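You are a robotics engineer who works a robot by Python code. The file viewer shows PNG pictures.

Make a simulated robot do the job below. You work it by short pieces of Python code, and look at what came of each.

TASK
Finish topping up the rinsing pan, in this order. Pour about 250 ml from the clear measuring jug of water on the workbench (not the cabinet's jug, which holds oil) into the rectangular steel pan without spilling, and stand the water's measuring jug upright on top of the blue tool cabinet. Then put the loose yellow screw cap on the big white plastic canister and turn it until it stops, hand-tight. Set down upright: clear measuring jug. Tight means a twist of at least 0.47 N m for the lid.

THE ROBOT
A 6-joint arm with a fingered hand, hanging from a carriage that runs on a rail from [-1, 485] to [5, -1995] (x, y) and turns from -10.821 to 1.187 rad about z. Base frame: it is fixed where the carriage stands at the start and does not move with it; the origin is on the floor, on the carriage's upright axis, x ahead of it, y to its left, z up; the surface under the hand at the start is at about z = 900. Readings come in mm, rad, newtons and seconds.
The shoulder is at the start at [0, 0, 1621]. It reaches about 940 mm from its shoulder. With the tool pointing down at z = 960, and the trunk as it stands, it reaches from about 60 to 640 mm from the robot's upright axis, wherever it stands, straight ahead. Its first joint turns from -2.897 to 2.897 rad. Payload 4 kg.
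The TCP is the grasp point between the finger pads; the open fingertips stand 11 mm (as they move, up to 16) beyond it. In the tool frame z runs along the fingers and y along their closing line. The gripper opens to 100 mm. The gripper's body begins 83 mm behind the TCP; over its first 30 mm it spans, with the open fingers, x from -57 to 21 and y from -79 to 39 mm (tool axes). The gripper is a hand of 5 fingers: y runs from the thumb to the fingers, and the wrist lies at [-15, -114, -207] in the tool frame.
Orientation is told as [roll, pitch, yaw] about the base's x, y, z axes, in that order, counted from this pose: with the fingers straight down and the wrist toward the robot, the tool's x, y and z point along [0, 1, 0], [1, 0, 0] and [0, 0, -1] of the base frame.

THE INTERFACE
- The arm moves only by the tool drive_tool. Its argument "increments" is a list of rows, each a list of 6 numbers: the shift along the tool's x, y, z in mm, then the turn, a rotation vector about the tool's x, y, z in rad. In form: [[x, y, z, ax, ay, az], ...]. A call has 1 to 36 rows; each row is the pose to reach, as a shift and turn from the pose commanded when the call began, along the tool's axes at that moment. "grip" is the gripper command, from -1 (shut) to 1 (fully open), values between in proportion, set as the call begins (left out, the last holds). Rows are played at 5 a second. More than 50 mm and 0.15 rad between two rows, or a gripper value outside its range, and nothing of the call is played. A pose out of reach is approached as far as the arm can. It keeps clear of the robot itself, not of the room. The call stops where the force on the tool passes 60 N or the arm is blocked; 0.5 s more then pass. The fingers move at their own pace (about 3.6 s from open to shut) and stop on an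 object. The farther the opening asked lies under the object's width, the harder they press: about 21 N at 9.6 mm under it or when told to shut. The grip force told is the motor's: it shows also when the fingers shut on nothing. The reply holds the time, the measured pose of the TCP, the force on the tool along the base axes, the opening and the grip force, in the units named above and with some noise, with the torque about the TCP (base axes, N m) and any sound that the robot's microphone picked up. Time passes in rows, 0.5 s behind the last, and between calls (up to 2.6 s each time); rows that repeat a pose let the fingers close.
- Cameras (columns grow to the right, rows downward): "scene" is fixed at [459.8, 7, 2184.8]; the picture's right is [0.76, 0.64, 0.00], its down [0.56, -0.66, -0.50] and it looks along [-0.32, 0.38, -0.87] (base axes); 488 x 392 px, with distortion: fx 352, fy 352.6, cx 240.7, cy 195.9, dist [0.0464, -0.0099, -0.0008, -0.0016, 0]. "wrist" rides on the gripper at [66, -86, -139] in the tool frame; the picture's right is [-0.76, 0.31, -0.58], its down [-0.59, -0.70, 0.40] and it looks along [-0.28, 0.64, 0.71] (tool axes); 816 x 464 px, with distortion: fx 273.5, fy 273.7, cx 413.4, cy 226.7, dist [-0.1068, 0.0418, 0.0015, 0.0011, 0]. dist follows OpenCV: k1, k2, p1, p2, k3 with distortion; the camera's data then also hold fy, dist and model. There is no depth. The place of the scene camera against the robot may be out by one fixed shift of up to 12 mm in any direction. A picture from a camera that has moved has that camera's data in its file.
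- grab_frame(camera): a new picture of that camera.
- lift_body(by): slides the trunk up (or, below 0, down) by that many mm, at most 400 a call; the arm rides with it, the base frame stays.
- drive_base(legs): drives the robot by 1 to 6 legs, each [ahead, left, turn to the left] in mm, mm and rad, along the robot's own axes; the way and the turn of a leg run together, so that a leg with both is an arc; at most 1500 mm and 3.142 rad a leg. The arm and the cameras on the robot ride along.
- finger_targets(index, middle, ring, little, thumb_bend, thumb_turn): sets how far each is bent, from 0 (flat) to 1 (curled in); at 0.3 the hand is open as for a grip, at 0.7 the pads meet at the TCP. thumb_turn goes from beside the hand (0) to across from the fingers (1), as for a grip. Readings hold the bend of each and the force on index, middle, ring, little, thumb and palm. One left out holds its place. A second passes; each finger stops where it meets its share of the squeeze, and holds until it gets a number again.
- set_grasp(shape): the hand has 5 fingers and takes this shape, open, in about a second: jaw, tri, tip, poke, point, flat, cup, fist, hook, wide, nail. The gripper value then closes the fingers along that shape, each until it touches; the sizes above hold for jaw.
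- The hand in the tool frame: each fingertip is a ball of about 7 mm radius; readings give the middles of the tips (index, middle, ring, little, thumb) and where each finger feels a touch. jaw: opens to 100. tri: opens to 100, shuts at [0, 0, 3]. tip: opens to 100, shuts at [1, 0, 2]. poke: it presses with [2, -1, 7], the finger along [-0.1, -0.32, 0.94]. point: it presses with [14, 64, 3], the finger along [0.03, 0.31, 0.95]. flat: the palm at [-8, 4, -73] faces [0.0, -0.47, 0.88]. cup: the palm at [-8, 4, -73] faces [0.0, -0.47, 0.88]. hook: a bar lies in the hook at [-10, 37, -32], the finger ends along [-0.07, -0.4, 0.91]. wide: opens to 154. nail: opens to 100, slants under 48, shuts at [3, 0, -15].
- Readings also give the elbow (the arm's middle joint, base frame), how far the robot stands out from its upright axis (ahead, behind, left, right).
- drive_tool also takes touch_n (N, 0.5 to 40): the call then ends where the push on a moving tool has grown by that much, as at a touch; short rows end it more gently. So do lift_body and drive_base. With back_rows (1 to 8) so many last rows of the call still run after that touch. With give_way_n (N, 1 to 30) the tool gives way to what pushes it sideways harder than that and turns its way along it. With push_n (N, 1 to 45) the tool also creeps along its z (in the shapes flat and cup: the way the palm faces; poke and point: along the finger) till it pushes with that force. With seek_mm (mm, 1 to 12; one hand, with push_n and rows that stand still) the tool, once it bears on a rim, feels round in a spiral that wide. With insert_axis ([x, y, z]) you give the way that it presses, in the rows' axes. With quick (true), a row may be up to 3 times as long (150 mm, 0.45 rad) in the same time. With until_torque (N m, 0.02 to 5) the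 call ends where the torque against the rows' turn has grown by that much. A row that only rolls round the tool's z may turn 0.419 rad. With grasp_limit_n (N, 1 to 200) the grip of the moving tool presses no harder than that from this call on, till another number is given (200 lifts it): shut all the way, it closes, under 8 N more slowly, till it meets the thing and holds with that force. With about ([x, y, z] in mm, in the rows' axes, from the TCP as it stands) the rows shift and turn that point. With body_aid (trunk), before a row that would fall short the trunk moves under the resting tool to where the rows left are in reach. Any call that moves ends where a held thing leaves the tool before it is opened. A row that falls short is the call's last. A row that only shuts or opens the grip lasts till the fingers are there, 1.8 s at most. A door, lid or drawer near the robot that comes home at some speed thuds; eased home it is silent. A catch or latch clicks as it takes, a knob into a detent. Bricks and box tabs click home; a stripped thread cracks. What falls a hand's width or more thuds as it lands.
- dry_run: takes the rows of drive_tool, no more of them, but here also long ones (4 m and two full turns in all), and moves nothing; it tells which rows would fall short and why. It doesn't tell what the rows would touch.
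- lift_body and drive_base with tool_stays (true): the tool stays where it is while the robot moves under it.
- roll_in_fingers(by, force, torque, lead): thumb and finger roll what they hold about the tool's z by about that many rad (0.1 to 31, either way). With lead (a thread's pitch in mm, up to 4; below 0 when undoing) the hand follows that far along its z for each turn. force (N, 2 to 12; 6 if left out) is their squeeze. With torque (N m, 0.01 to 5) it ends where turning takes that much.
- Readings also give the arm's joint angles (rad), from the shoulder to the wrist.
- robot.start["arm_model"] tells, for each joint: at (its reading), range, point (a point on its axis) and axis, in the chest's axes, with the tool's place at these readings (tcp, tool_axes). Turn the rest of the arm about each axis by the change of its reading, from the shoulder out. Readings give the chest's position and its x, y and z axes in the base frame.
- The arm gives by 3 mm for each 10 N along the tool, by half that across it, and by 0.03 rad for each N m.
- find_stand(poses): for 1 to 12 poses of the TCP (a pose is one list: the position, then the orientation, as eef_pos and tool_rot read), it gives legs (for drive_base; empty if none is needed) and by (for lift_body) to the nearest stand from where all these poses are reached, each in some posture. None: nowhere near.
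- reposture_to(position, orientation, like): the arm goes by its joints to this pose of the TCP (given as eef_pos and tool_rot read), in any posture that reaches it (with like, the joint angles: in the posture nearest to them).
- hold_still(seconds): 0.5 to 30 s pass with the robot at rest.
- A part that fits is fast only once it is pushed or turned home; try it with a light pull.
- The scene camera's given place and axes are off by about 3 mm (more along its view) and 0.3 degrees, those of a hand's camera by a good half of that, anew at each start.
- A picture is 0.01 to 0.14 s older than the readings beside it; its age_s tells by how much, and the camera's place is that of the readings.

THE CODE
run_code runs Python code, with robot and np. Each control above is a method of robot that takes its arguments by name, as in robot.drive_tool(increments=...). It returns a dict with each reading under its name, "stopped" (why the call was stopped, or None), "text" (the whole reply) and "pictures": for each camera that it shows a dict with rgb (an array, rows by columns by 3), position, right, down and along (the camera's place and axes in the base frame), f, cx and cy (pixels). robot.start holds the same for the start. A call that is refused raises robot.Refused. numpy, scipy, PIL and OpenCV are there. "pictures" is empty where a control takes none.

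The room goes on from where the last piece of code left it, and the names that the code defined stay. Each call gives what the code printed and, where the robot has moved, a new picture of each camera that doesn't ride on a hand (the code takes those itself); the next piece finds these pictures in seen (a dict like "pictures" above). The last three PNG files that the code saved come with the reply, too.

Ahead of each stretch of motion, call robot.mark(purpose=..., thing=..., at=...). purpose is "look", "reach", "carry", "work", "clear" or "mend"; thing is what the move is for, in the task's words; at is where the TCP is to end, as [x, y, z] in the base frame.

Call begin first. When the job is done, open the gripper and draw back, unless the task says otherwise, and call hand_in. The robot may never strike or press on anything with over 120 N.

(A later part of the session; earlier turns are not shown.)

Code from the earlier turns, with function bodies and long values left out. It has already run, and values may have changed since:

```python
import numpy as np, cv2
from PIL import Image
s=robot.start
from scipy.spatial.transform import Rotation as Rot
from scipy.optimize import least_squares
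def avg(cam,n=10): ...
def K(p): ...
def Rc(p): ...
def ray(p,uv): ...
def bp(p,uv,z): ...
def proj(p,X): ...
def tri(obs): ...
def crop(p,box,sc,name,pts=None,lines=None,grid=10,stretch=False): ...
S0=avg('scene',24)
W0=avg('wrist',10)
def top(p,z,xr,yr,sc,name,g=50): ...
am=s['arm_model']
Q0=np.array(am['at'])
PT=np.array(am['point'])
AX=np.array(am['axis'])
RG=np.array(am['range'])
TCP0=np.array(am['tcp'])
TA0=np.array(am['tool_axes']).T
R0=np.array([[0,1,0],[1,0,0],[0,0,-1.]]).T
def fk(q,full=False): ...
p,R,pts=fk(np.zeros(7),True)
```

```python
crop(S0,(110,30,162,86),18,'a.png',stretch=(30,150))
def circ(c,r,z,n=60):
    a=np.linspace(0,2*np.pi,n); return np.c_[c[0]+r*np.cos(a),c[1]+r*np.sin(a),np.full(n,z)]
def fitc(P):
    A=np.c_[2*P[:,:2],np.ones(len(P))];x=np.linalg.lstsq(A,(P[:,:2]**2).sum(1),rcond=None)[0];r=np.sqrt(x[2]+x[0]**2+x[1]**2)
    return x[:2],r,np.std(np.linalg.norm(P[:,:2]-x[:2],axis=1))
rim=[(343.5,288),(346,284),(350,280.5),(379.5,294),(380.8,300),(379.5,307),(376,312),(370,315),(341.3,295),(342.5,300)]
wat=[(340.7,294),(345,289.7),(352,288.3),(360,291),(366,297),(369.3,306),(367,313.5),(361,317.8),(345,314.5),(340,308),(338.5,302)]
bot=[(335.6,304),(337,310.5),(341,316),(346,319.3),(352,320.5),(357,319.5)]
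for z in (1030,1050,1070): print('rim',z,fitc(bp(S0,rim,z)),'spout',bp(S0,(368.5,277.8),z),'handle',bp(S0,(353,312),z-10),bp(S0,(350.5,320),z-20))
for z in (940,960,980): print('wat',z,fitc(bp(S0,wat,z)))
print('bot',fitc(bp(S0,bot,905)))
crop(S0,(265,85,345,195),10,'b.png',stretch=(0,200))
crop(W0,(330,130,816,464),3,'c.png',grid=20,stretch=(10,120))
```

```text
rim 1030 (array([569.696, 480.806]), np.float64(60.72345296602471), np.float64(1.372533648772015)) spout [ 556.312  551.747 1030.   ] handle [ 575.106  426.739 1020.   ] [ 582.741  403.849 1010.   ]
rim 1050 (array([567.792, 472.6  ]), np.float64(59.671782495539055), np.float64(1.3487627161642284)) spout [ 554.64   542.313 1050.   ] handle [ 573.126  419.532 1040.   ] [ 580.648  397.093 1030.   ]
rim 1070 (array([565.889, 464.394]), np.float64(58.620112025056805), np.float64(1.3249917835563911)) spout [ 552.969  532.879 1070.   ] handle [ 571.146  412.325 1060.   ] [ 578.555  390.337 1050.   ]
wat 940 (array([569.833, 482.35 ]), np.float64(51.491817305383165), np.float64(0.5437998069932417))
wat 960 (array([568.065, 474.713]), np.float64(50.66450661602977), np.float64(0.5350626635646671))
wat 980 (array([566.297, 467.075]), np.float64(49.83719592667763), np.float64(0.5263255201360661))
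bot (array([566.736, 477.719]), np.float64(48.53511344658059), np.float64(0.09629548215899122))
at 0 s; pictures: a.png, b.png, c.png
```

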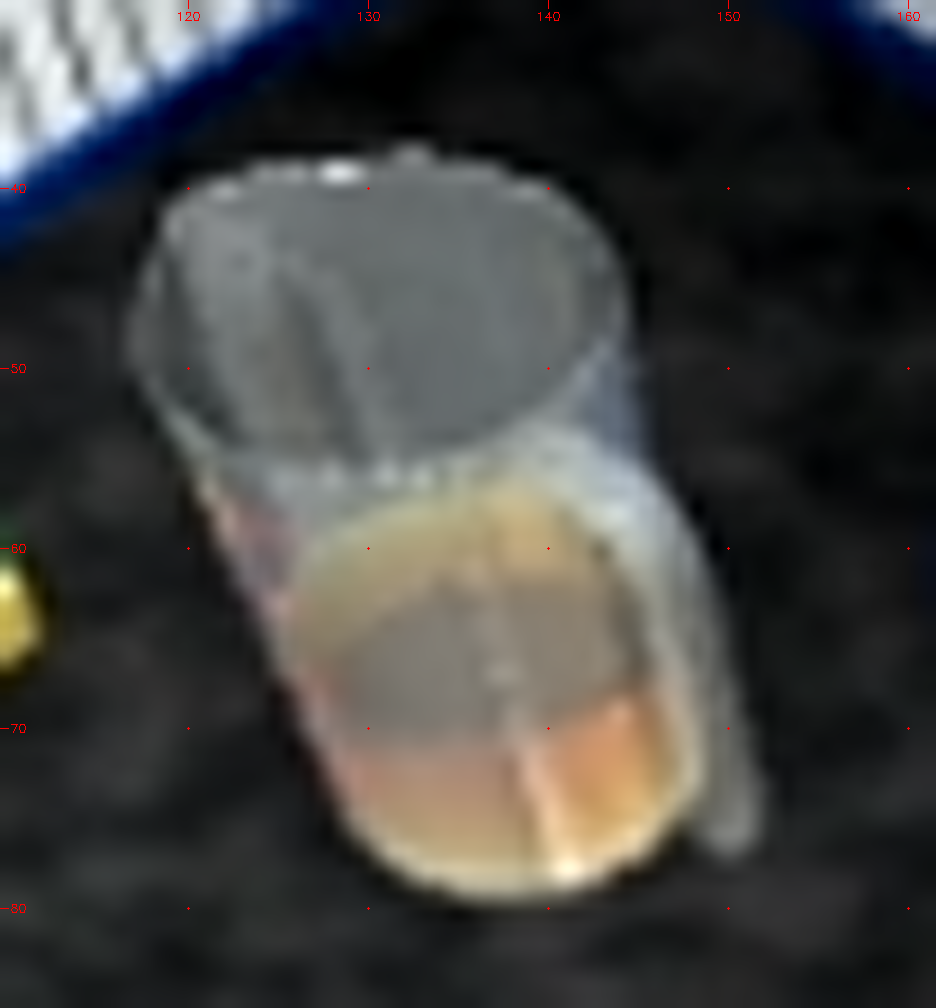

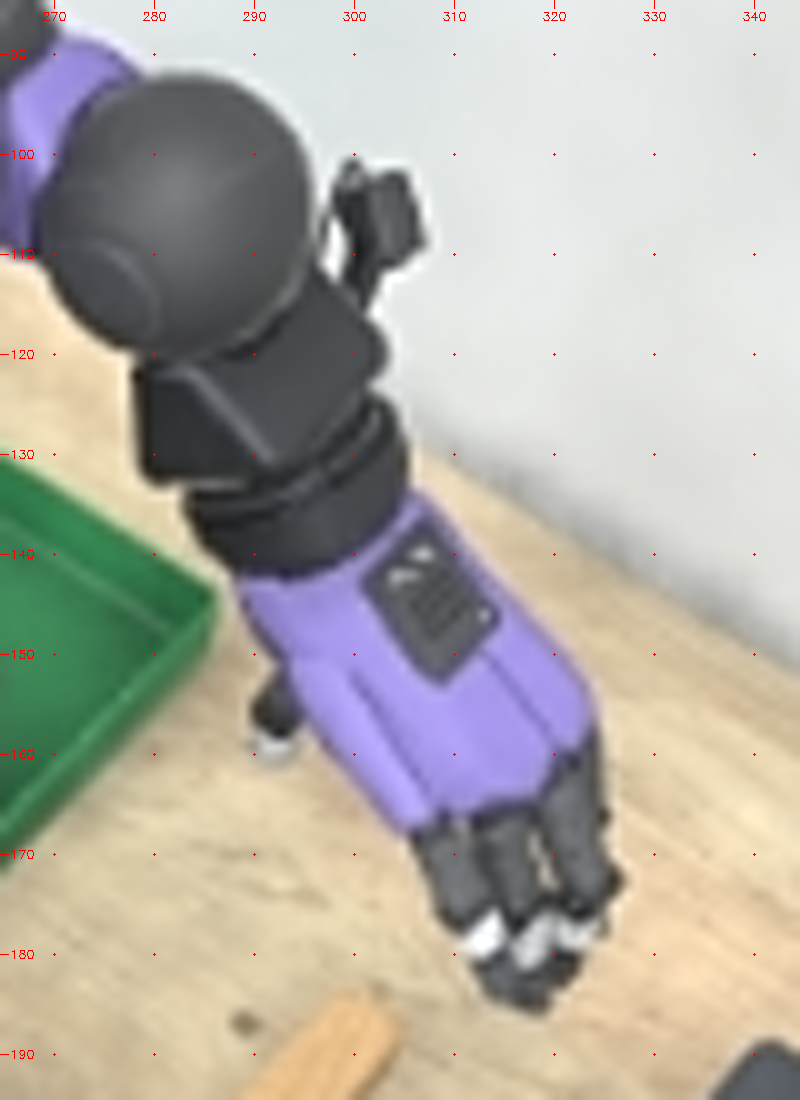

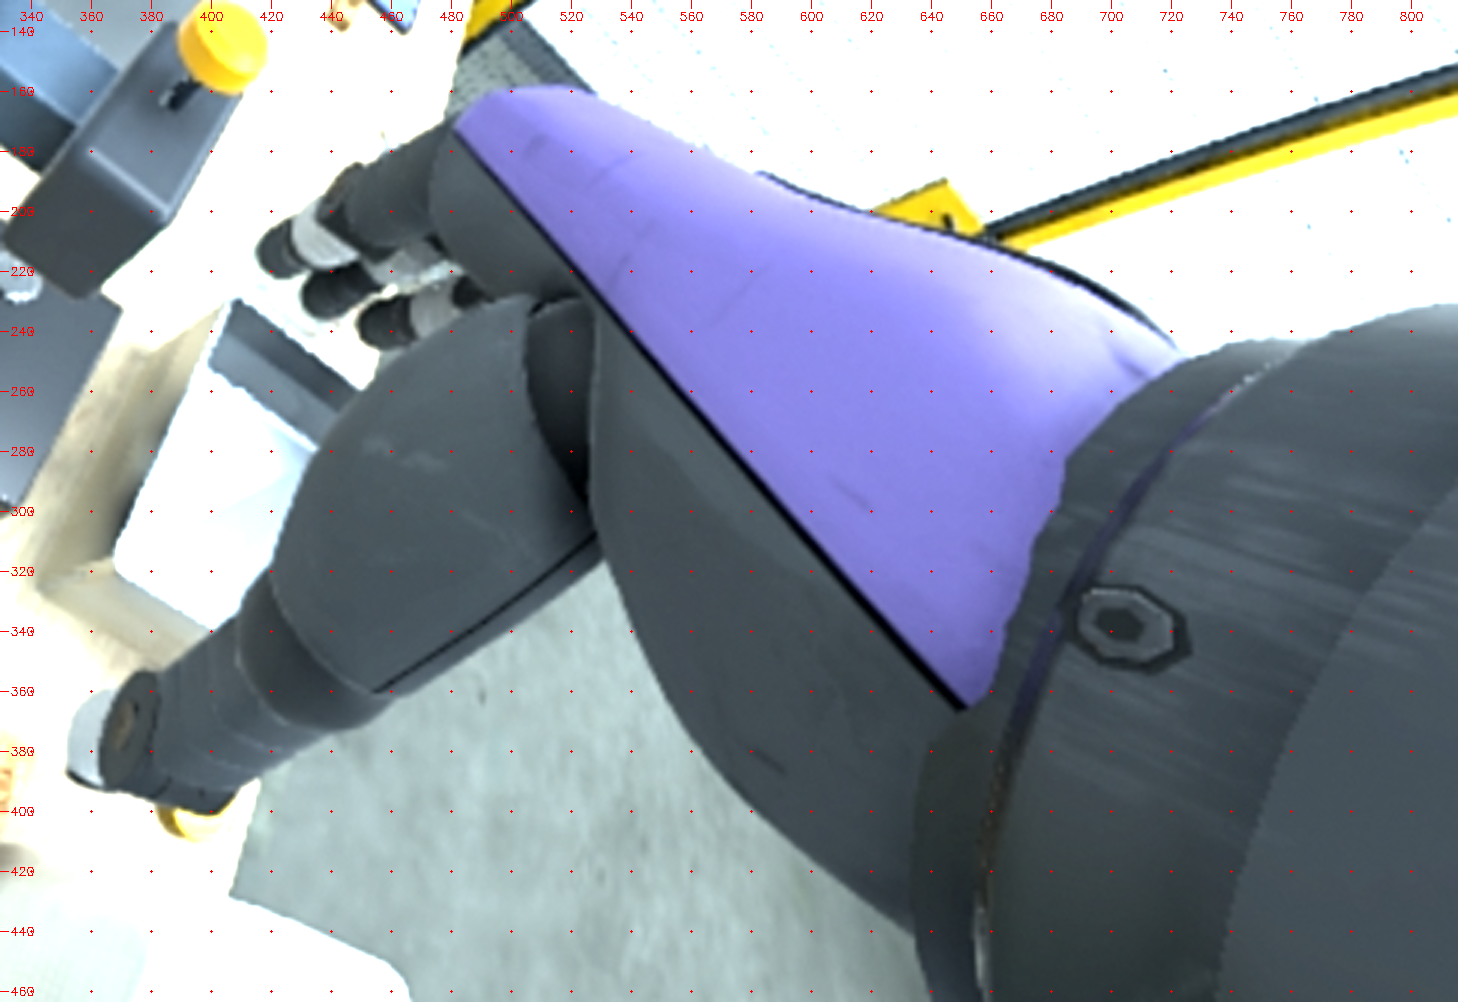

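```python
IDX=[0,1,3,4,5,6]
def ik(p,R,chest,q0=None,lim=True):
    q0=np.array(Q0 if q0 is None else q0,float)
    def res(x):
        q=np.zeros(7);q[IDX]=x;a,B=fk(q)
        return np.r_[a+chest-p,300*Rot.from_matrix(B@R.T).as_rotvec()]
    lo,hi=RG[IDX,0],RG[IDX,1]
    r=least_squares(res,np.clip(q0[IDX],lo+1e-3,hi-1e-3),bounds=(lo,hi),xtol=1e-6,ftol=1e-8)
    q=np.zeros(7);q[IDX]=r.x
    return q,np.linalg.norm(r.fun)
def margin(q): return float(np.min(np.minimum(q[IDX]-RG[IDX,0],RG[IDX,1]-q[IDX])))
def azv(a): a=np.radians(a); return np.array([np.cos(a),np.sin(a),0])
UP=np.array([0,0,1.])
def Rside(az,tilt=0):
    z=azv(az);x=UP;y=np.cross(z,x);R=np.c_[x,y,z]
    return Rot.from_rotvec(-y*np.radians(tilt)).as_matrix()@R
def rpy2R(r): return Rot.from_euler('xyz',r).as_matrix()@R0
def R2rpy(R): return Rot.from_matrix(R@R0.T).as_euler('xyz')
print(Rside(90,90))
qg=np.array([-.4,.6,0,1,-.5,.5,0])
for cy in (0,-100):
  for cz in (1250,1320,1400,1480):
    ch=np.array([0,cy,cz]);print(ch)
    for n,p,R in [('pre',(590,330,975),Rside(100)),('grasp',(570,462,975),Rside(100)),('lift',(500,430,1120),Rside(100)),('p0',(370,390,1120),Rside(90)),('p45',(370,390,1120),Rside(90,45)),('p80',(370,390,1110),Rside(90,80)),('cab',(-520,640,1050),Rside(150))]:
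        best=min([ik(np.array(p),R,ch,qg*[1,1,1,1,1,1,0]+[-1.8*(n=='cab'),0,0,0,0,0,j]) for j in(-2,0,2)],key=lambda t:t[1])
        print('  ',n,best[0].round(2),round(best[1],1))
# hand silhouette in the tool plane x=0
Wt=dict(W0);Rt=rpy2R(s['tool_rot']);pt=np.array(s['eef_pos'])
Wt['position']=Rt.T@(W0['position']-pt)
for k in('right','down','along'):Wt[k]=Rt.T@W0[k]
print(Wt['position'])
ys=np.arange(-110,90,.2);zs=np.arange(40,-140,-.2);Y,Z=np.meshgrid(ys,zs)
uv=proj(Wt,np.c_[np.full(Y.size,5),Y.ravel(),Z.ravel()]).reshape(*Y.shape,2).astype(np.float32)
im=np.clip(cv2.remap(W0['f32'],uv[...,0],uv[...,1],cv2.INTER_CUBIC)*2,0,255).astype(np.uint8)
for y in range(-100,90,20):
    cv2.putText(im,str(y),((y+110)*5-10,12),0,.4,(255,0,0))
    for z in range(-120,40,20): cv2.circle(im,((y+110)*5,(40-z)*5),2,(255,0,0),-1);cv2.putText(im,str(z),(0,(40-z)*5),0,.4,(255,0,0))
Image.fromarray(im).save('a.png')
```

```text
[[ 0.  1.  0.]
 [ 1. -0.  0.]
 [ 0.  0. -1.]]
[   0    0 1250]
   pre [-0.08  0.56  0.    1.16 -1.03 -0.08  1.7 ] 0.0
   grasp [-0.35  0.58  0.    1.1  -0.75 -0.09  1.65] 0.0
   lift [-0.32  0.51  0.    1.75 -0.91 -0.47  2.1 ] 0.0
   p0 [-0.47  0.13  0.    2.33 -0.66 -0.77  2.07] 0.0
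   p45 [-0.74  0.54  0.    2.33  0.02 -1.9   1.  ] 0.0
   p80 [-0.75  0.66  0.    2.07 -0.51 -2.01  1.13] 78.1
   cab [-2.36  0.71  0.    1.11  0.4  -0.23  1.48] 0.0
[   0    0 1320]
   pre [-0.08  0.58  0.    0.87 -1.03  0.06  1.47] 0.0
   grasp [-0.35  0.62  0.    0.81 -0.75  0.1   1.47] 0.0
   lift [-0.33  0.41  0.    1.65 -0.83 -0.35  1.93] 0.0
   p0 [-0.5  -0.01  0.    2.21 -0.51 -0.57  1.86] 0.0
   p45 [-0.75  0.34  0.    2.31  0.04 -1.69  0.99] 0.0
   p80 [-0.76  0.56  0.    2.07 -0.61 -2.01  1.26] 45.4
   cab [-2.36  0.7   0.    0.91  0.39 -0.04  1.56] 0.0
[   0    0 1400]
   pre [-0.08  0.74  0.    0.29 -1.05  0.27  1.11] 14.2
   grasp [-0.36  0.77  0.    0.27 -0.78  0.37  1.21] 16.9
   lift [-0.34  0.35  0.    1.47 -0.78 -0.18  1.75] 0.0
   p0 [-0.52 -0.1   0.    2.03 -0.43 -0.33  1.72] 0.0
   p45 [-0.8   0.17  0.    2.24  0.27 -1.43  0.79] 0.0
   p80 [-0.78  0.48  0.    2.01 -0.81 -2.01  1.49] 8.5
   cab [-2.36  0.84  0.    0.37  0.41  0.33  1.71] 0.0
[   0    0 1480]
   pre [-0.1   0.67  0.    0.28 -0.96  0.29  1.06] 54.0
   grasp [-0.39  0.7   0.    0.26 -0.69  0.4   1.19] 57.6
   lift [-0.34  0.35  0.    1.22 -0.76  0.    1.57] 0.0
   p0 [-0.52 -0.13  0.    1.81 -0.4  -0.1   1.61] 0.0
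   p45 [-0.73  0.03  0.    2.11 -0.06 -1.17  1.07] 0.0
   p80 [-0.75  0.42  0.    1.87 -1.21 -1.91  1.9 ] 0.0
   cab [-2.35  0.83  0.    0.23  0.38  0.42  1.75] 38.0
[   0 -100 1250]
   pre [-0.28  0.62  0.    1.05 -0.82 -0.06  1.64] 0.0
   grasp [-0.53  0.76  0.    0.78 -0.57  0.02  1.56] 0.0
   lift [-0.54  0.6   0.    1.56 -0.65 -0.49  1.91] 0.0
   p0 [-0.8   0.24  0.    2.12 -0.18 -0.78  1.7 ] 0.0
   p45 [-0.85  0.65  0.    2.08 -0.39 -1.77  1.47] 0.0
   p80 [-0.88  0.89  0.    1.68 -0.73 -2.01  1.46] 56.1
   cab [-2.24  1.16  0.    0.22  0.27  0.19  1.62] 2.0
[   0 -100 1320]
   pre [-0.28  0.67  0.    0.72 -0.83  0.13  1.43] 0.0
   grasp [-0.53  0.92  0.    0.25 -0.6   0.34  1.35] 6.4
   lift [-0.54  0.52  0.    1.45 -0.59 -0.34  1.79] 0.0
   p0 [-0.81  0.13  0.    2.02 -0.14 -0.57  1.65] 0.0
   p45 [-0.79  0.53  0.    2.04 -0.76 -1.61  1.81] 0.0
   p80 [-0.89  0.78  0.    1.69 -0.86 -2.01  1.62] 30.4
   cab [-2.23  1.07  0.    0.22  0.26  0.24  1.64] 25.0
[   0 -100 1400]
   pre [-0.29  0.78  0.    0.27 -0.83  0.33  1.19] 22.6
   grasp [-0.56  0.83  0.    0.24 -0.52  0.38  1.32] 42.4
   lift [-0.55  0.48  0.    1.27 -0.56 -0.15  1.66] 0.0
   p0 [-0.81  0.06  0.    1.85 -0.12 -0.34  1.61] 0.0
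   p45 [-1.08  0.42  0.    1.94  1.07 -1.26  0.17] 0.0
   p80 [-0.9   0.71  0.    1.61 -1.12 -2.01  1.92] 2.4
   cab [-2.23  0.99  0.    0.22  0.24  0.29  1.65] 56.9
[   0 -100 1480]
   pre [-0.32  0.7   0.    0.27 -0.74  0.36  1.16] 62.7
   grasp [-0.58  0.76  0.    0.24 -0.45  0.4   1.31] 83.2
   lift [-0.55  0.5   0.    0.98 -0.55  0.08  1.52] 0.0
   p0 [-0.81  0.04  0.    1.63 -0.11 -0.1   1.58] 0.0
   p45 [-1.    0.23  0.    1.86  0.45 -1.1   0.76] 0.0
   p80 [-1.17  0.67  0.    1.34  1.47 -1.05 -0.37] 32.6
   cab [-2.22  0.91  0.    0.22  0.23  0.32  1.65] 94.0
[  64.285  -84.836 -139.5  ]
at 0 s; pictures: a.png
```

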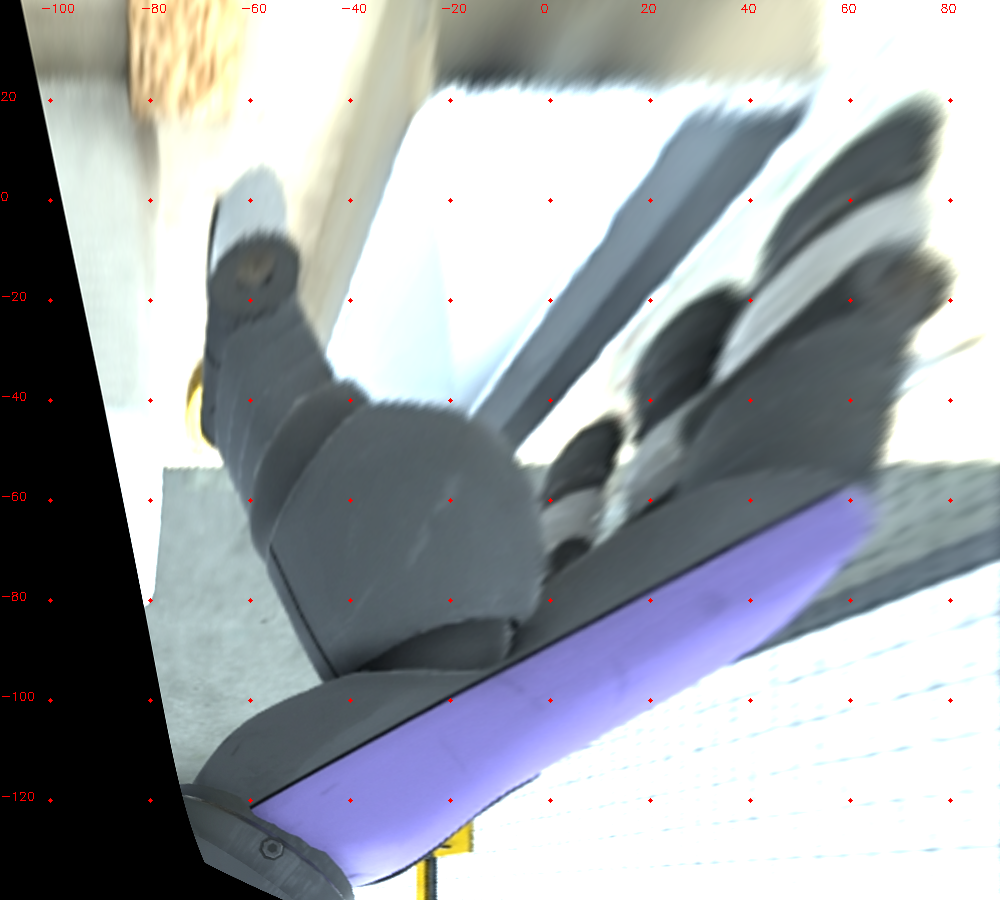

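```python
from scipy.spatial.transform import Slerp
from scipy.interpolate import CubicSpline
last=s
cmd=[np.array(s['eef_pos'],float),rpy2R(s['tool_rot'])]
def meas(r): return np.array(r['eef_pos'],float),rpy2R(r['tool_rot'])
def show(r,keys=('t','eef_pos','tool_rot','force','torque','width','gripper_force','bend','finger forces','joint angles','chest position','stopped')):
    print('; '.join(f"{k}={r.get(k)}" for k in keys))
def rows_of(poses,base=None):
    p0,Ra=base or cmd
    return [[*map(float,Ra.T@(p-p0)),*map(float,Rot.from_matrix(Ra.T@R).as_rotvec())] for p,R in poses]
def bez(P,u):
    P=[np.array(a,float) for a in P]
    while len(P)>1: P=[a*(1-u)+b*u for a,b in zip(P[:-1],P[1:])]
    return P[0]
def ease(n): return (1-np.cos(np.pi*np.arange(1,n+1)/n))/2
def path(ctrl,R1,n,base=None,rf=lambda u:u):
    p0,Ra=base or cmd
    rv=Rot.from_matrix(R1@Ra.T).as_rotvec()
    return [(bez([p0]+list(ctrl),u),Rot.from_rotvec(rv*rf(u)).as_matrix()@Ra) for u in ease(n)]
def play(poses,quiet=False,**kw):
    global last
    r=robot.drive_tool(increments=rows_of(poses),**kw); last=r
    p,R=meas(r)
    if r['stopped'] or 'push_n' in kw or np.linalg.norm(p-poses[-1][0])>8: cmd[:]=[p,R]
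    else: cmd[:]=[np.array(poses[-1][0],float),poses[-1][1]]
    if not quiet: show(r)
    return r
def check(poses,chest=None,q=None,every=2):
    q=np.array(last['joint angles']) if q is None else q; chest=np.array(last['chest position']) if chest is None else np.array(chest)
    for i,(p,R) in enumerate(poses):
        q,e=ik(p,R,chest,q)
        if i%every==0 or i==len(poses)-1 or e>1:
            pts=fk(q,True)[2]+chest
            print(i,p.round(0),q[IDX].round(2),'err',round(e,1),'elbow',pts[3].round(0),'wrist',pts[5].round(0))
    return q
P1=path([(260,430,1275),(590,335,1296)],Rside(100),22)
q=check(P1)
print(robot.dry_run(increments=rows_of(P1))['text'])
```

```text
0 [ 221.  625. 1261.] [-1.52  1.18  0.36  1.47 -0.92  0.07] err 0.2 elbow [  17.  356. 1513.] wrist [ 107.  609. 1467.]
1 [ 222.  619. 1261.] [-1.52  1.16  0.39  1.47 -0.93  0.06] err 8.2 elbow [  19.  355. 1508.] wrist [ 110.  607. 1466.]
2 [ 225.  610. 1262.] [-1.5   1.13  0.45  1.47 -0.93  0.05] err 20.8 elbow [  22.  351. 1497.] wrist [ 117.  603. 1463.]
3 [ 229.  597. 1263.] [-1.48  1.06  0.59  1.47 -0.95  0.02] err 36.5 elbow [  28.  340. 1472.] wrist [ 128.  593. 1455.]
4 [ 235.  581. 1264.] [-1.45  0.86  0.97  1.47 -0.98 -0.07] err 49.0 elbow [  36.  303. 1407.] wrist [ 144.  550. 1438.]
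5 [ 243.  562. 1266.] [-1.42  0.68  1.32  1.47 -1.01 -0.14] err 49.5 elbow [  38.  259. 1356.] wrist [ 153.  495. 1427.]
6 [ 254.  542. 1267.] [-1.39  0.56  1.54  1.47 -1.05 -0.16] err 41.6 elbow [  41.  225. 1327.] wrist [ 162.  448. 1425.]
7 [ 268.  521. 1269.] [-1.34  0.48  1.71  1.47 -1.1  -0.18] err 28.2 elbow [  45.  198. 1308.] wrist [ 173.  406. 1427.]
8 [ 286.  499. 1272.] [-1.28  0.41  1.85  1.47 -1.16 -0.2 ] err 10.5 elbow [  51.  176. 1296.] wrist [ 188.  367. 1432.]
10 [ 333.  456. 1277.] [-0.91  0.13  2.05  0.12 -1.24  0.97] err 0.0 elbow [  52.   68. 1258.] wrist [ 238.  290. 1416.]
12 [ 390.  416. 1282.] [-0.5   0.14  1.97 -0.73 -0.91  1.62] err 0.0 elbow [  76.   41. 1258.] wrist [ 301.  222. 1383.]
14 [ 454.  384. 1287.] [-0.29  0.21  1.76 -0.89 -0.58  1.69] err 0.0 elbow [ 109.   32. 1266.] wrist [ 370.  171. 1348.]
16 [ 514.  360. 1291.] [-0.17  0.33  1.48 -0.95 -0.31  1.67] err 0.0 elbow [ 153.   26. 1282.] wrist [ 433.  139. 1317.]
18 [ 561.  344. 1294.] [-0.11  0.46  1.2  -0.98 -0.11  1.61] err 0.0 elbow [ 197.   22. 1306.] wrist [ 483.  120. 1294.]
20 [ 587.  336. 1296.] [-0.09  0.56  0.99 -1.01  0.    1.55] err 0.0 elbow [ 227.   20. 1326.] wrist [ 510.  112. 1282.]
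21 [ 590.  335. 1296.] [-0.09  0.57  0.96 -1.01  0.02  1.54] err 0.0 elbow [ 231.   20. 1330.] wrist [ 513.  111. 1281.]
would fall short: row 2, 3, 4, 5, 6, 7, 8, 9, 10, 11, 12, 13, 14, 15, 16, 17, 18, 19, 20, 21, 22 (row 2: joint 4 at its end (1 is at the shoulder); short by 8.0 mm and 0.035 rad; another posture of the arm reaches the last pose; with body_aid the robot looks for a place from which the rows are in reach)
fingertips at the last pose, as now bent (base frame): [[644.0, 342.0, 1302.0], [645.0, 346.0, 1285.0], [646.0, 343.0, 1268.0], [645.0, 321.0, 1253.0], [532.0, 326.0, 1296.0]]
at 0 s; pictures: scene
```

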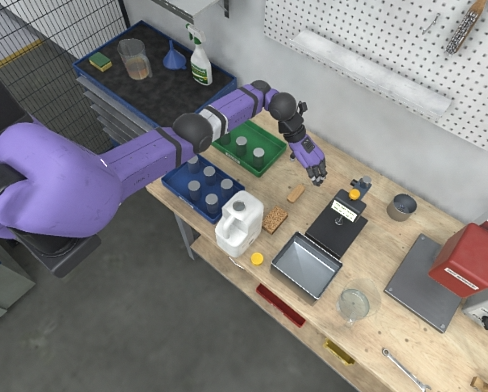

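```python
OB={'bench':([-370,345,850],[1500,1050,903]),'pan':([275,388,900],[470,548,1012]),'gauge':([320,635,900],[425,790,1235]),'gbase':([292,588,900],[450,800,950]),
'can':([35,355,900],[150,535,1140]),'red':([680,645,1090],[800,900,1260]),'jug':([507,390,900],[628,545,1048]),'wall':([-2000,1050,0],[2000,1100,2500]),
'trays':([-330,400,900],[0,900,990]),'cab':([-1120,530,0],[-420,1040,985]),'spray':([-620,880,950],[-490,990,1250]),'oil':([-880,690,950],[-740,830,1130]),'shelf':([-1200,800,1380],[-250,1050,1600])}
def seg(a,b,r,n=6): return [(np.array(a)*(1-t)+np.array(b)*t,r) for t in np.linspace(0,1,n)]
def hand_s(w=58):
    H=seg([0,-w,3],[0,-w,-35],11,3)+seg([0,-w,-35],[0,-38,-80],20,3)
    for x in (10,-17,-46): H+=seg([x,w,0],[x,w-3,-30],11,3)+seg([x,45,-55],[x,-40,-115],14,6)
    return H+seg([-15,-55,-128],[-15,-114,-207],42,3)+[(np.array([66,-86,-139.]),25)]
def clear(q,chest,skip=(),extra=(),w=58):
    p,R,pts=fk(q,True);p=p+chest;pts=pts+chest
    S=[(p+R@c,r) for c,r in hand_s(w)+list(extra)]+seg(pts[1],pts[3],60)+seg(pts[3],pts[4],50)+seg(pts[4],pts[5],45,2)
    C=np.array([c for c,r in S]);rr=np.array([r for c,r in S]);out=[]
    for k,(lo,hi) in OB.items():
        if k in skip: continue
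        d=np.linalg.norm(np.maximum(0,np.maximum(lo-C,C-hi)),axis=1)-rr; out.append((round(float(d.min())),k))
    return sorted(out)[:2]
def jpath(ctrl,n,chest=None,q0=None,start=None):
    chest=np.array(last['chest position']) if chest is None else np.array(chest)
    st=start or cmd
    q0=ik(st[0],st[1],chest,last['joint angles'] if q0 is None else q0)[0]
    qs=[bez([q0]+list(ctrl),u) for u in ease(n)]
    return [(fk(q)[0]+chest,Rot.from_matrix(fk(q)[1]).as_matrix()) for q in qs],qs
def steps(poses,base=None):
    P=[tuple(base or cmd)]+list(poses)
    return max(np.linalg.norm(a[0]-b[0]) for a,b in zip(P[:-1],P[1:])),max(np.linalg.norm(Rot.from_matrix(a[1].T@b[1]).as_rotvec()) for a,b in zip(P[:-1],P[1:]))
ch=np.array(s['chest position'])
q1,e=ik(np.array([592,322,1296.]),Rside(100),ch,q)
qm=(Q0+q1)/2+np.array([0,-.25,0,.85,0,-.1,0])
P1,qs=jpath([qm,q1],20)
for (p,R),qq in zip(P1,qs): print(p.round(0),R2rpy(R).round(2),qq[IDX].round(2),clear(qq,ch))
print(steps(P1),robot.dry_run(increments=rows_of(P1))['text'])
```

```text
[ 227.  630. 1260.] [ 0.01 -0.    0.  ] [-1.51  1.19  0.32  1.42 -0.91  0.12] [(33, 'gauge'), (141, 'can')]
[ 245.  637. 1261.] [ 0.05 -0.02 -0.  ] [-1.49  1.17  0.36  1.37 -0.9   0.14] [(21, 'gauge'), (149, 'can')]
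[ 276.  647. 1263.] [ 0.12 -0.04 -0.01] [-1.44  1.14  0.43  1.3  -0.88  0.19] [(18, 'gauge'), (165, 'can')]
[ 316.  656. 1268.] [ 0.2  -0.07 -0.01] [-1.38  1.1   0.51  1.2  -0.85  0.24] [(23, 'gauge'), (193, 'can')]
[ 366.  662. 1277.] [ 0.3  -0.11 -0.03] [-1.31  1.05  0.61  1.07 -0.81  0.32] [(24, 'gauge'), (230, 'can')]
[ 420.  662. 1290.] [ 0.42 -0.16 -0.04] [-1.22  0.99  0.72  0.93 -0.76  0.4 ] [(32, 'gauge'), (194, 'red')]
[ 475.  653. 1307.] [ 0.54 -0.22 -0.06] [-1.12  0.93  0.82  0.76 -0.7   0.49] [(46, 'gauge'), (144, 'red')]
[ 526.  635. 1326.] [ 0.67 -0.27 -0.08] [-1.02  0.87  0.92  0.58 -0.64  0.6 ] [(75, 'gauge'), (109, 'red')]
[ 569.  609. 1342.] [ 0.79 -0.32 -0.1 ] [-0.91  0.81  1.    0.4  -0.57  0.7 ] [(102, 'red'), (115, 'gauge')]
[ 602.  578. 1354.] [ 0.91 -0.36 -0.1 ] [-0.79  0.76  1.06  0.2  -0.5   0.81] [(120, 'red'), (154, 'gauge')]
[ 624.  544. 1359.] [ 1.01 -0.37 -0.09] [-0.68  0.72  1.1   0.01 -0.42  0.93] [(145, 'red'), (185, 'gauge')]
[ 636.  509. 1356.] [ 1.1  -0.36 -0.06] [-0.57  0.68  1.12 -0.18 -0.35  1.04] [(168, 'red'), (210, 'gauge')]
[ 639.  474. 1348.] [ 1.18 -0.33 -0.03] [-0.46  0.65  1.12 -0.36 -0.28  1.14] [(190, 'red'), (231, 'gauge')]
[ 636.  440. 1336.] [ 1.26 -0.28  0.01] [-0.36  0.62  1.1  -0.53 -0.21  1.24] [(212, 'red'), (251, 'gauge')]
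[ 628.  408. 1323.] [ 1.33 -0.21  0.05] [-0.28  0.61  1.07 -0.67 -0.14  1.32] [(235, 'red'), (242, 'jug')]
[ 618.  379. 1313.] [ 1.4  -0.15  0.09] [-0.2   0.59  1.04 -0.8  -0.09  1.4 ] [(224, 'jug'), (256, 'red')]
[ 608.  355. 1305.] [ 1.47 -0.09  0.12] [-0.14  0.59  1.   -0.9  -0.04  1.46] [(211, 'jug'), (275, 'red')]
[ 599.  337. 1300.] [ 1.52 -0.04  0.15] [-0.1   0.58  0.98 -0.98 -0.01  1.5 ] [(204, 'jug'), (288, 'pan')]
[ 594.  326. 1297.] [ 1.56 -0.01  0.17] [-0.07  0.58  0.96 -1.02  0.01  1.53] [(201, 'jug'), (289, 'pan')]
[ 592.  322. 1296.] [1.57 0.   0.17] [-0.06  0.58  0.95 -1.04  0.02  1.53] [(200, 'jug'), (289, 'pan')]
(np.float64(58.134945776087385), np.float64(0.13477938777315146)) every row is in reach
fingertips at the last pose, as now bent (base frame): [[646.0, 329.0, 1302.0], [647.0, 333.0, 1285.0], [648.0, 330.0, 1268.0], [647.0, 308.0, 1253.0], [534.0, 313.0, 1296.0]]
at 0 s; pictures: scene
```

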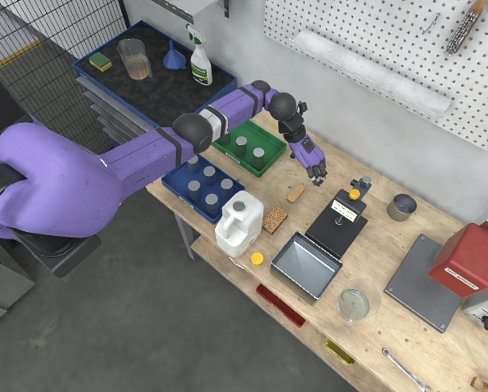

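```python
def chest_of(r): return np.array(r['eef_pos'])-fk(np.array(r['joint angles']))[0]
def jplan(q0,q1,chest,ctrl,n,wj=60):
    us=np.linspace(0,1,14)[1:-1]
    ref=np.array([bez(ctrl,u) for u in np.linspace(0,1,200)])
    def mk(x):
        a=q0+(q1-q0)/3;b=q0+(q1-q0)*2/3;a=a.copy();b=b.copy();a[IDX]+=x[:6];b[IDX]+=x[6:];return [q0,a,b,q1]
    def res(x):
        C=mk(x);o=[wj*x]
        for u in us:
            q=bez(C,u);o.append(fk(q)[0]+chest-bez(ctrl,u))
            o.append(2000*np.maximum(0,np.maximum(RG[IDX,0]+.03-q[IDX],q[IDX]-RG[IDX,1]+.03)))
        return np.concatenate(o)
    C=mk(least_squares(res,np.zeros(12)).x)
    qs=[bez(C,u) for u in ease(n)]
    return [(fk(q)[0]+chest,Rot.from_matrix(fk(q)[1]).as_matrix()) for q in qs],qs
ch=chest_of(s);print(ch)
q1,e=ik(np.array([592,322,1296.]),Rside(100),ch,q1)
P1,qs=jplan(np.array(s['joint angles']),q1,ch,[cmd[0],(370,470,1300),(592,322,1296)],22,wj=100)
cl=[clear(qq,ch)[0] for qq in qs]
print([p.round(0).tolist() for p,R in P1[::3]],min(cl),steps(P1))
d=robot.dry_run(increments=rows_of(P1))['text'];print(d)
if d.startswith('every') and min(cl)[0]>25 and steps(P1)[0]<50 and steps(P1)[1]<.15:
    robot.mark(purpose='reach',thing='clear measuring jug of water',at=[592,322,1296])
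    play(P1)
    W1=avg('wrist',12);S1=avg('scene',12)
    crop(W1,(0,0,816,464),2,'a.png',grid=50)
    crop(S1,(0,0,488,392),3,'b.png',grid=50)
```

```text
[   0.237    2.196 1620.983]
[[222.0, 628.0, 1258.0], [246.0, 632.0, 1239.0], [313.0, 593.0, 1246.0], [393.0, 511.0, 1285.0], [457.0, 444.0, 1295.0], [527.0, 397.0, 1278.0], [578.0, 347.0, 1284.0], [592.0, 322.0, 1296.0]] (15, 'gauge') (np.float64(41.75357701562184), np.float64(0.18229055789126228))
every row is in reach
fingertips at the last pose, as now bent (base frame): [[646.0, 329.0, 1302.0], [647.0, 333.0, 1285.0], [648.0, 330.0, 1268.0], [647.0, 308.0, 1253.0], [534.0, 313.0, 1296.0]]
at 0 s; pictures: scene
```

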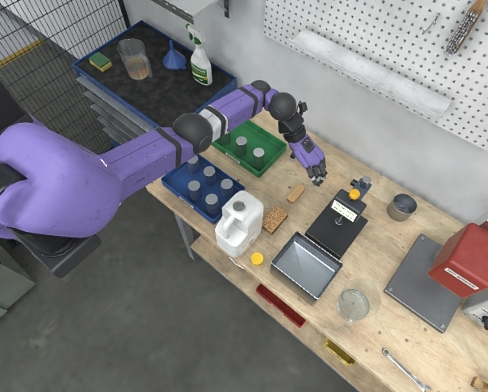

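```python
def wplan(q0,q1,chest,ctrl,n):
    qs=[];q=q0.copy()
    for u in ease(n):
        qq=q0+(q1-q0)*u;tp=bez(ctrl,u)
        def res(x):
            a=qq.copy();a[[0,1,3]]=x;return fk(a)[0]+chest-tp
        r=least_squares(res,q[[0,1,3]]+[0,0,.02]);qq[[0,1,3]]=r.x;q=qq;qs.append(qq)
    return [(fk(q)[0]+chest,Rot.from_matrix(fk(q)[1]).as_matrix()) for q in qs],qs
P1,qs=wplan(np.array(s['joint angles']),q1,ch,[cmd[0],(370,470,1320),(592,322,1296)],22)
cl=[clear(qq,ch)[0] for qq in qs]
print([R2rpy(R).round(2).tolist() for p,R in P1[::3]],min(cl),steps(P1))
d=robot.dry_run(increments=rows_of(P1))['text'];print(d)
if d.startswith('every') and min(cl)[0]>25 and steps(P1)[0]<50 and steps(P1)[1]<.15:
    robot.mark(purpose='reach',thing='clear measuring jug of water',at=[592,322,1296])
    play(P1)
    W1=avg('wrist',12);S1=avg('scene',12)
    crop(W1,(0,0,816,464),2,'a.png',grid=50)
    crop(S1,(0,0,488,392),3,'b.png',grid=50)
```

```text
[[-0.02, -0.0, 0.0], [-0.18, -0.02, 0.08], [-0.23, 0.05, 0.17], [0.02, 0.22, 0.11], [0.46, 0.47, -0.05], [0.99, 0.74, -0.08], [1.5, 0.83, 0.12], [1.69, 0.8, 0.23]] (31, 'gauge') (np.float64(34.53046194308311), np.float64(0.21235524116520846))
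would fall short: row 6, 7, 8, 9, 10, 11, 12, 13, 14, 15, 16, 17, 18, 19, 20, 21, 22 (row 6: joint 4 at its end (1 is at the shoulder); short by 22.0 mm and 0.035 rad; another posture of the arm reaches the last pose; with body_aid the robot looks for a place from which the rows are in reach)
fingertips at the last pose, as now bent (base frame): [[633.0, 328.0, 1261.0], [622.0, 332.0, 1248.0], [610.0, 327.0, 1236.0], [600.0, 306.0, 1227.0], [552.0, 314.0, 1338.0]]
at 0 s; pictures: scene
```

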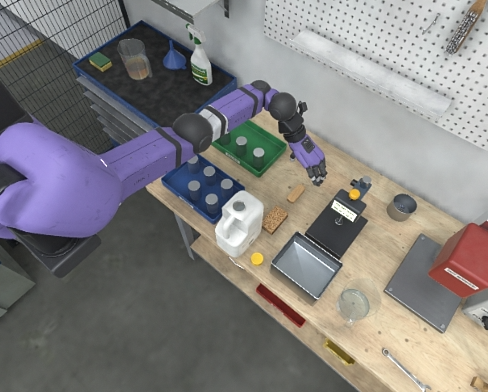

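```python
def wplan(q0,q1,chest,ctrl,n):
    qs=[];q=q0.copy();I=[0,1,3]
    for u in ease(n):
        qq=q0+(q1-q0)*u;tp=bez(ctrl,u)
        def res(x):
            a=np.zeros(7);a[IDX]=x;return np.r_[fk(a)[0]+chest-tp,60*(a[4:]-qq[4:]),8*(a[:4]-qq[:4])]
        r=least_squares(res,np.clip(q[IDX],RG[IDX,0]+1e-3,RG[IDX,1]-1e-3),bounds=(RG[IDX,0],RG[IDX,1]));q=np.zeros(7);q[IDX]=r.x;qs.append(q)
    return [(fk(q)[0]+chest,Rot.from_matrix(fk(q)[1]).as_matrix()) for q in qs],qs
for via in [(370,470,1320),(420,540,1320),(470,580,1330)]:
    P1,qs=wplan(np.array(s['joint angles']),q1,ch,[cmd[0],via,(592,322,1296)],24)
    cl=[clear(qq,ch)[0] for qq in qs]
    print([R2rpy(R).round(2).tolist() for p,R in P1[2::3]],min(cl),steps(P1))
    d=robot.dry_run(increments=rows_of(P1))['text'];print(d)
    if d.startswith('every') and min(cl)[0]>25 and steps(P1)[0]<50 and steps(P1)[1]<.15:
        robot.mark(purpose='reach',thing='clear measuring jug of water',at=[592,322,1296])
        play(P1)
        W1=avg('wrist',12);S1=avg('scene',12)
        crop(W1,(0,0,816,464),2,'a.png',grid=50)
        crop(S1,(0,0,488,392),3,'b.png',grid=50)
        break
```

```text
[[-0.1, -0.01, 0.03], [-0.06, -0.06, -0.16], [0.0, -0.02, -0.39], [0.13, -0.02, -0.69], [0.48, -0.18, -1.02], [1.04, -0.39, -1.22], [1.3, -0.4, -1.24], [1.57, -0.0, 0.17]] (31, 'gauge') (np.float64(34.08232562860893), np.float64(1.490595259679396))
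would fall short: row 14, 15, 16, 17, 18, 19, 20, 21, 22, 23, 24 (row 14: joint 3, 4 at its end (1 is at the shoulder); short by 34.0 mm and 0.175 rad; another posture of the arm reaches the last pose; with body_aid the robot looks for a place from which the rows are in reach)
fingertips at the last pose, as now bent (base frame): [[646.0, 329.0, 1302.0], [647.0, 333.0, 1285.0], [648.0, 330.0, 1268.0], [647.0, 308.0, 1253.0], [534.0, 313.0, 1296.0]]
[[-0.07, -0.02, 0.03], [-0.05, -0.03, -0.1], [0.09, -0.1, -0.37], [0.33, -0.26, -0.69], [0.68, -0.36, -0.99], [1.02, -0.38, -1.18], [1.51, -0.1, 0.13], [1.57, 0.0, 0.17]] (26, 'gauge') (np.float64(35.04139056955804), np.float64(1.4727406357263326))
would fall short: row 13, 14, 15, 21, 22, 23, 24 (row 13: joint 3, 4 at its end (1 is at the shoulder); short by 7.0 mm and 0.035 rad; another posture of the arm reaches the last pose; with body_aid the robot looks for a place from which the rows are in reach)
fingertips at the last pose, as now bent (base frame): [[646.0, 329.0, 1302.0], [647.0, 333.0, 1285.0], [648.0, 330.0, 1268.0], [647.0, 308.0, 1253.0], [534.0, 313.0, 1296.0]]
[[-0.06, -0.02, 0.02], [-0.03, -0.03, -0.07], [0.09, -0.0, -0.31], [0.04, 0.58, 0.06], [1.06, 0.18, 0.71], [1.46, 0.28, 0.51], [1.68, 0.39, 0.42], [1.57, 0.0, 0.17]] (25, 'gauge') (np.float64(32.281668894740825), np.float64(0.8211084976348075))
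would fall short: row 13, 14, 15, 16, 17, 18, 19, 20, 21, 22, 23, 24 (row 13: the arm is stretched; short by 9.0 mm and 0.035 rad; another posture of the arm reaches the last pose; with body_aid the robot looks for a place from which the rows are in reach)
fingertips at the last pose, as now bent (base frame): [[646.0, 329.0, 1302.0], [647.0, 333.0, 1285.0], [648.0, 330.0, 1268.0], [647.0, 308.0, 1253.0], [534.0, 313.0, 1296.0]]
at 0 s; pictures: scene
```

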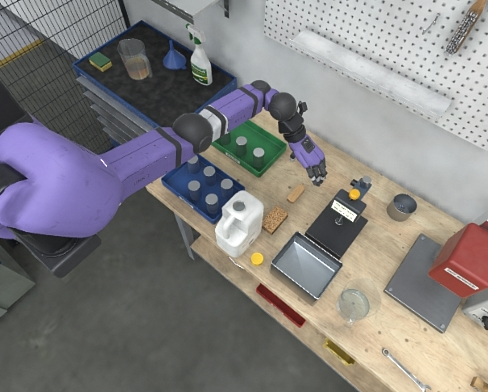

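```python
def dists(q,chest,skip=(),extra=(),w=58):
    p,R,pts=fk(q,True);p=p+chest;pts=pts+chest
    S=[(p+R@c,r) for c,r in hand_s(w)+list(extra)]+seg(pts[1],pts[3],60)+seg(pts[3],pts[4],50)+seg(pts[4],pts[5],45,2)
    C=np.array([c for c,r in S]);rr=np.array([r for c,r in S])
    return p,R,np.array([(np.linalg.norm(np.maximum(0,np.maximum(lo-C,C-hi)),axis=1)-rr).min() for k,(lo,hi) in OB.items() if k not in skip])
def gplan(q0,q1,chest,n,cl=45,skip=(),wr=200,wq=60):
    us=np.linspace(0,1,15)
    def mk(x):
        a=q0+(q1-q0)/3;b=q0+(q1-q0)*2/3;a[IDX]+=x[:6];b[IDX]+=x[6:];return [q0,a,b,q1]
    def res(x):
        C=mk(x);o=[];pr=None
        for u in us:
            q=bez(C,u);p,R,d=dists(q,chest,skip)
            if pr: o+= [p-pr[0],wr*Rot.from_matrix(R@pr[1].T).as_rotvec(),wq*(q-pr[2])]
            pr=(p,R,q)
            o+=[2*np.maximum(0,cl-d),2000*np.maximum(0,np.maximum(RG[IDX,0]+.03-q[IDX],q[IDX]-RG[IDX,1]+.03)),[500*max(0,.45-q[3])]]
        return np.concatenate(o)
    C=mk(least_squares(res,np.zeros(12),max_nfev=25,diff_step=None).x)
    qs=[bez(C,u) for u in ease(n)]
    return [(fk(q)[0]+chest,Rot.from_matrix(fk(q)[1]).as_matrix()) for q in qs],qs
P1,qs=gplan(np.array(s['joint angles']),q1,ch,22)
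cl=[clear(qq,ch)[0] for qq in qs]
for (p,R),qq in list(zip(P1,qs))[::3]: print(p.round(0),R2rpy(R).round(2),qq[IDX].round(2))
print(min(cl),steps(P1))
d=robot.dry_run(increments=rows_of(P1))['text'];print(d)
if d.startswith('every') and min(cl)[0]>25 and steps(P1)[0]<50 and steps(P1)[1]<.15:
    robot.mark(purpose='reach',thing='clear measuring jug of water',at=[592,322,1296])
    play(P1)
    W1=avg('wrist',12);S1=avg('scene',12)
    crop(W1,(0,0,816,464),2,'a.png',grid=50)
    crop(S1,(0,0,488,392),3,'b.png',grid=50)
```

```text
[ 223.  628. 1262.] [ 0. -0.  0.] [-1.52  1.19  0.34  1.46 -0.92  0.07]
[ 264.  639. 1280.] [ 0.08 -0.02  0.02] [-1.46  1.14  0.51  1.43 -0.92  0.01]
[ 350.  641. 1293.] [ 0.31 -0.05 -0.01] [-1.31  0.97  0.88  1.26 -0.94  0.08]
[ 450.  586. 1299.] [ 0.66 -0.09 -0.11] [-1.08  0.67  1.32  0.82 -0.94  0.47]
[ 512.  495. 1299.] [ 0.97 -0.09 -0.16] [-0.78  0.4   1.59  0.18 -0.82  1.02]
[ 548.  431. 1274.] [ 1.19 -0.04 -0.04] [-0.44  0.36  1.47 -0.45 -0.51  1.42]
[ 578.  364. 1275.] [1.44 0.01 0.13] [-0.16  0.49  1.14 -0.89 -0.15  1.54]
[ 592.  322. 1296.] [ 1.57 -0.    0.17] [-0.06  0.57  0.96 -1.04  0.02  1.54]
(32, 'gauge') (np.float64(40.36773715067157), np.float64(0.12227914151027013))
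every row is in reach
fingertips at the last pose, as now bent (base frame): [[646.0, 329.0, 1302.0], [647.0, 333.0, 1285.0], [648.0, 330.0, 1268.0], [647.0, 308.0, 1253.0], [534.0, 313.0, 1296.0]]
t=4.9; eef_pos=[592.7, 319.6, 1296.9]; tool_rot=[1.566, 0.0, 0.174]; force=[-0.8, -0.9, -1.1]; torque=[0.01, 0.01, -0.03]; width=99.7; gripper_force=0.1; bend=[0.3, 0.3, 0.3, 0.3, 0.3, 0.98]; finger forces=[0.0, 0.0, 0.0, 0.0, 0.0, 0.0]; joint angles=[-0.054, 0.574, 0.0, 0.962, -1.047, 0.014, 1.536]; chest position=[-1.2, -0.4, 1621.1]; stopped=None
at 5 s; pictures: scene, a.png, b.png
```

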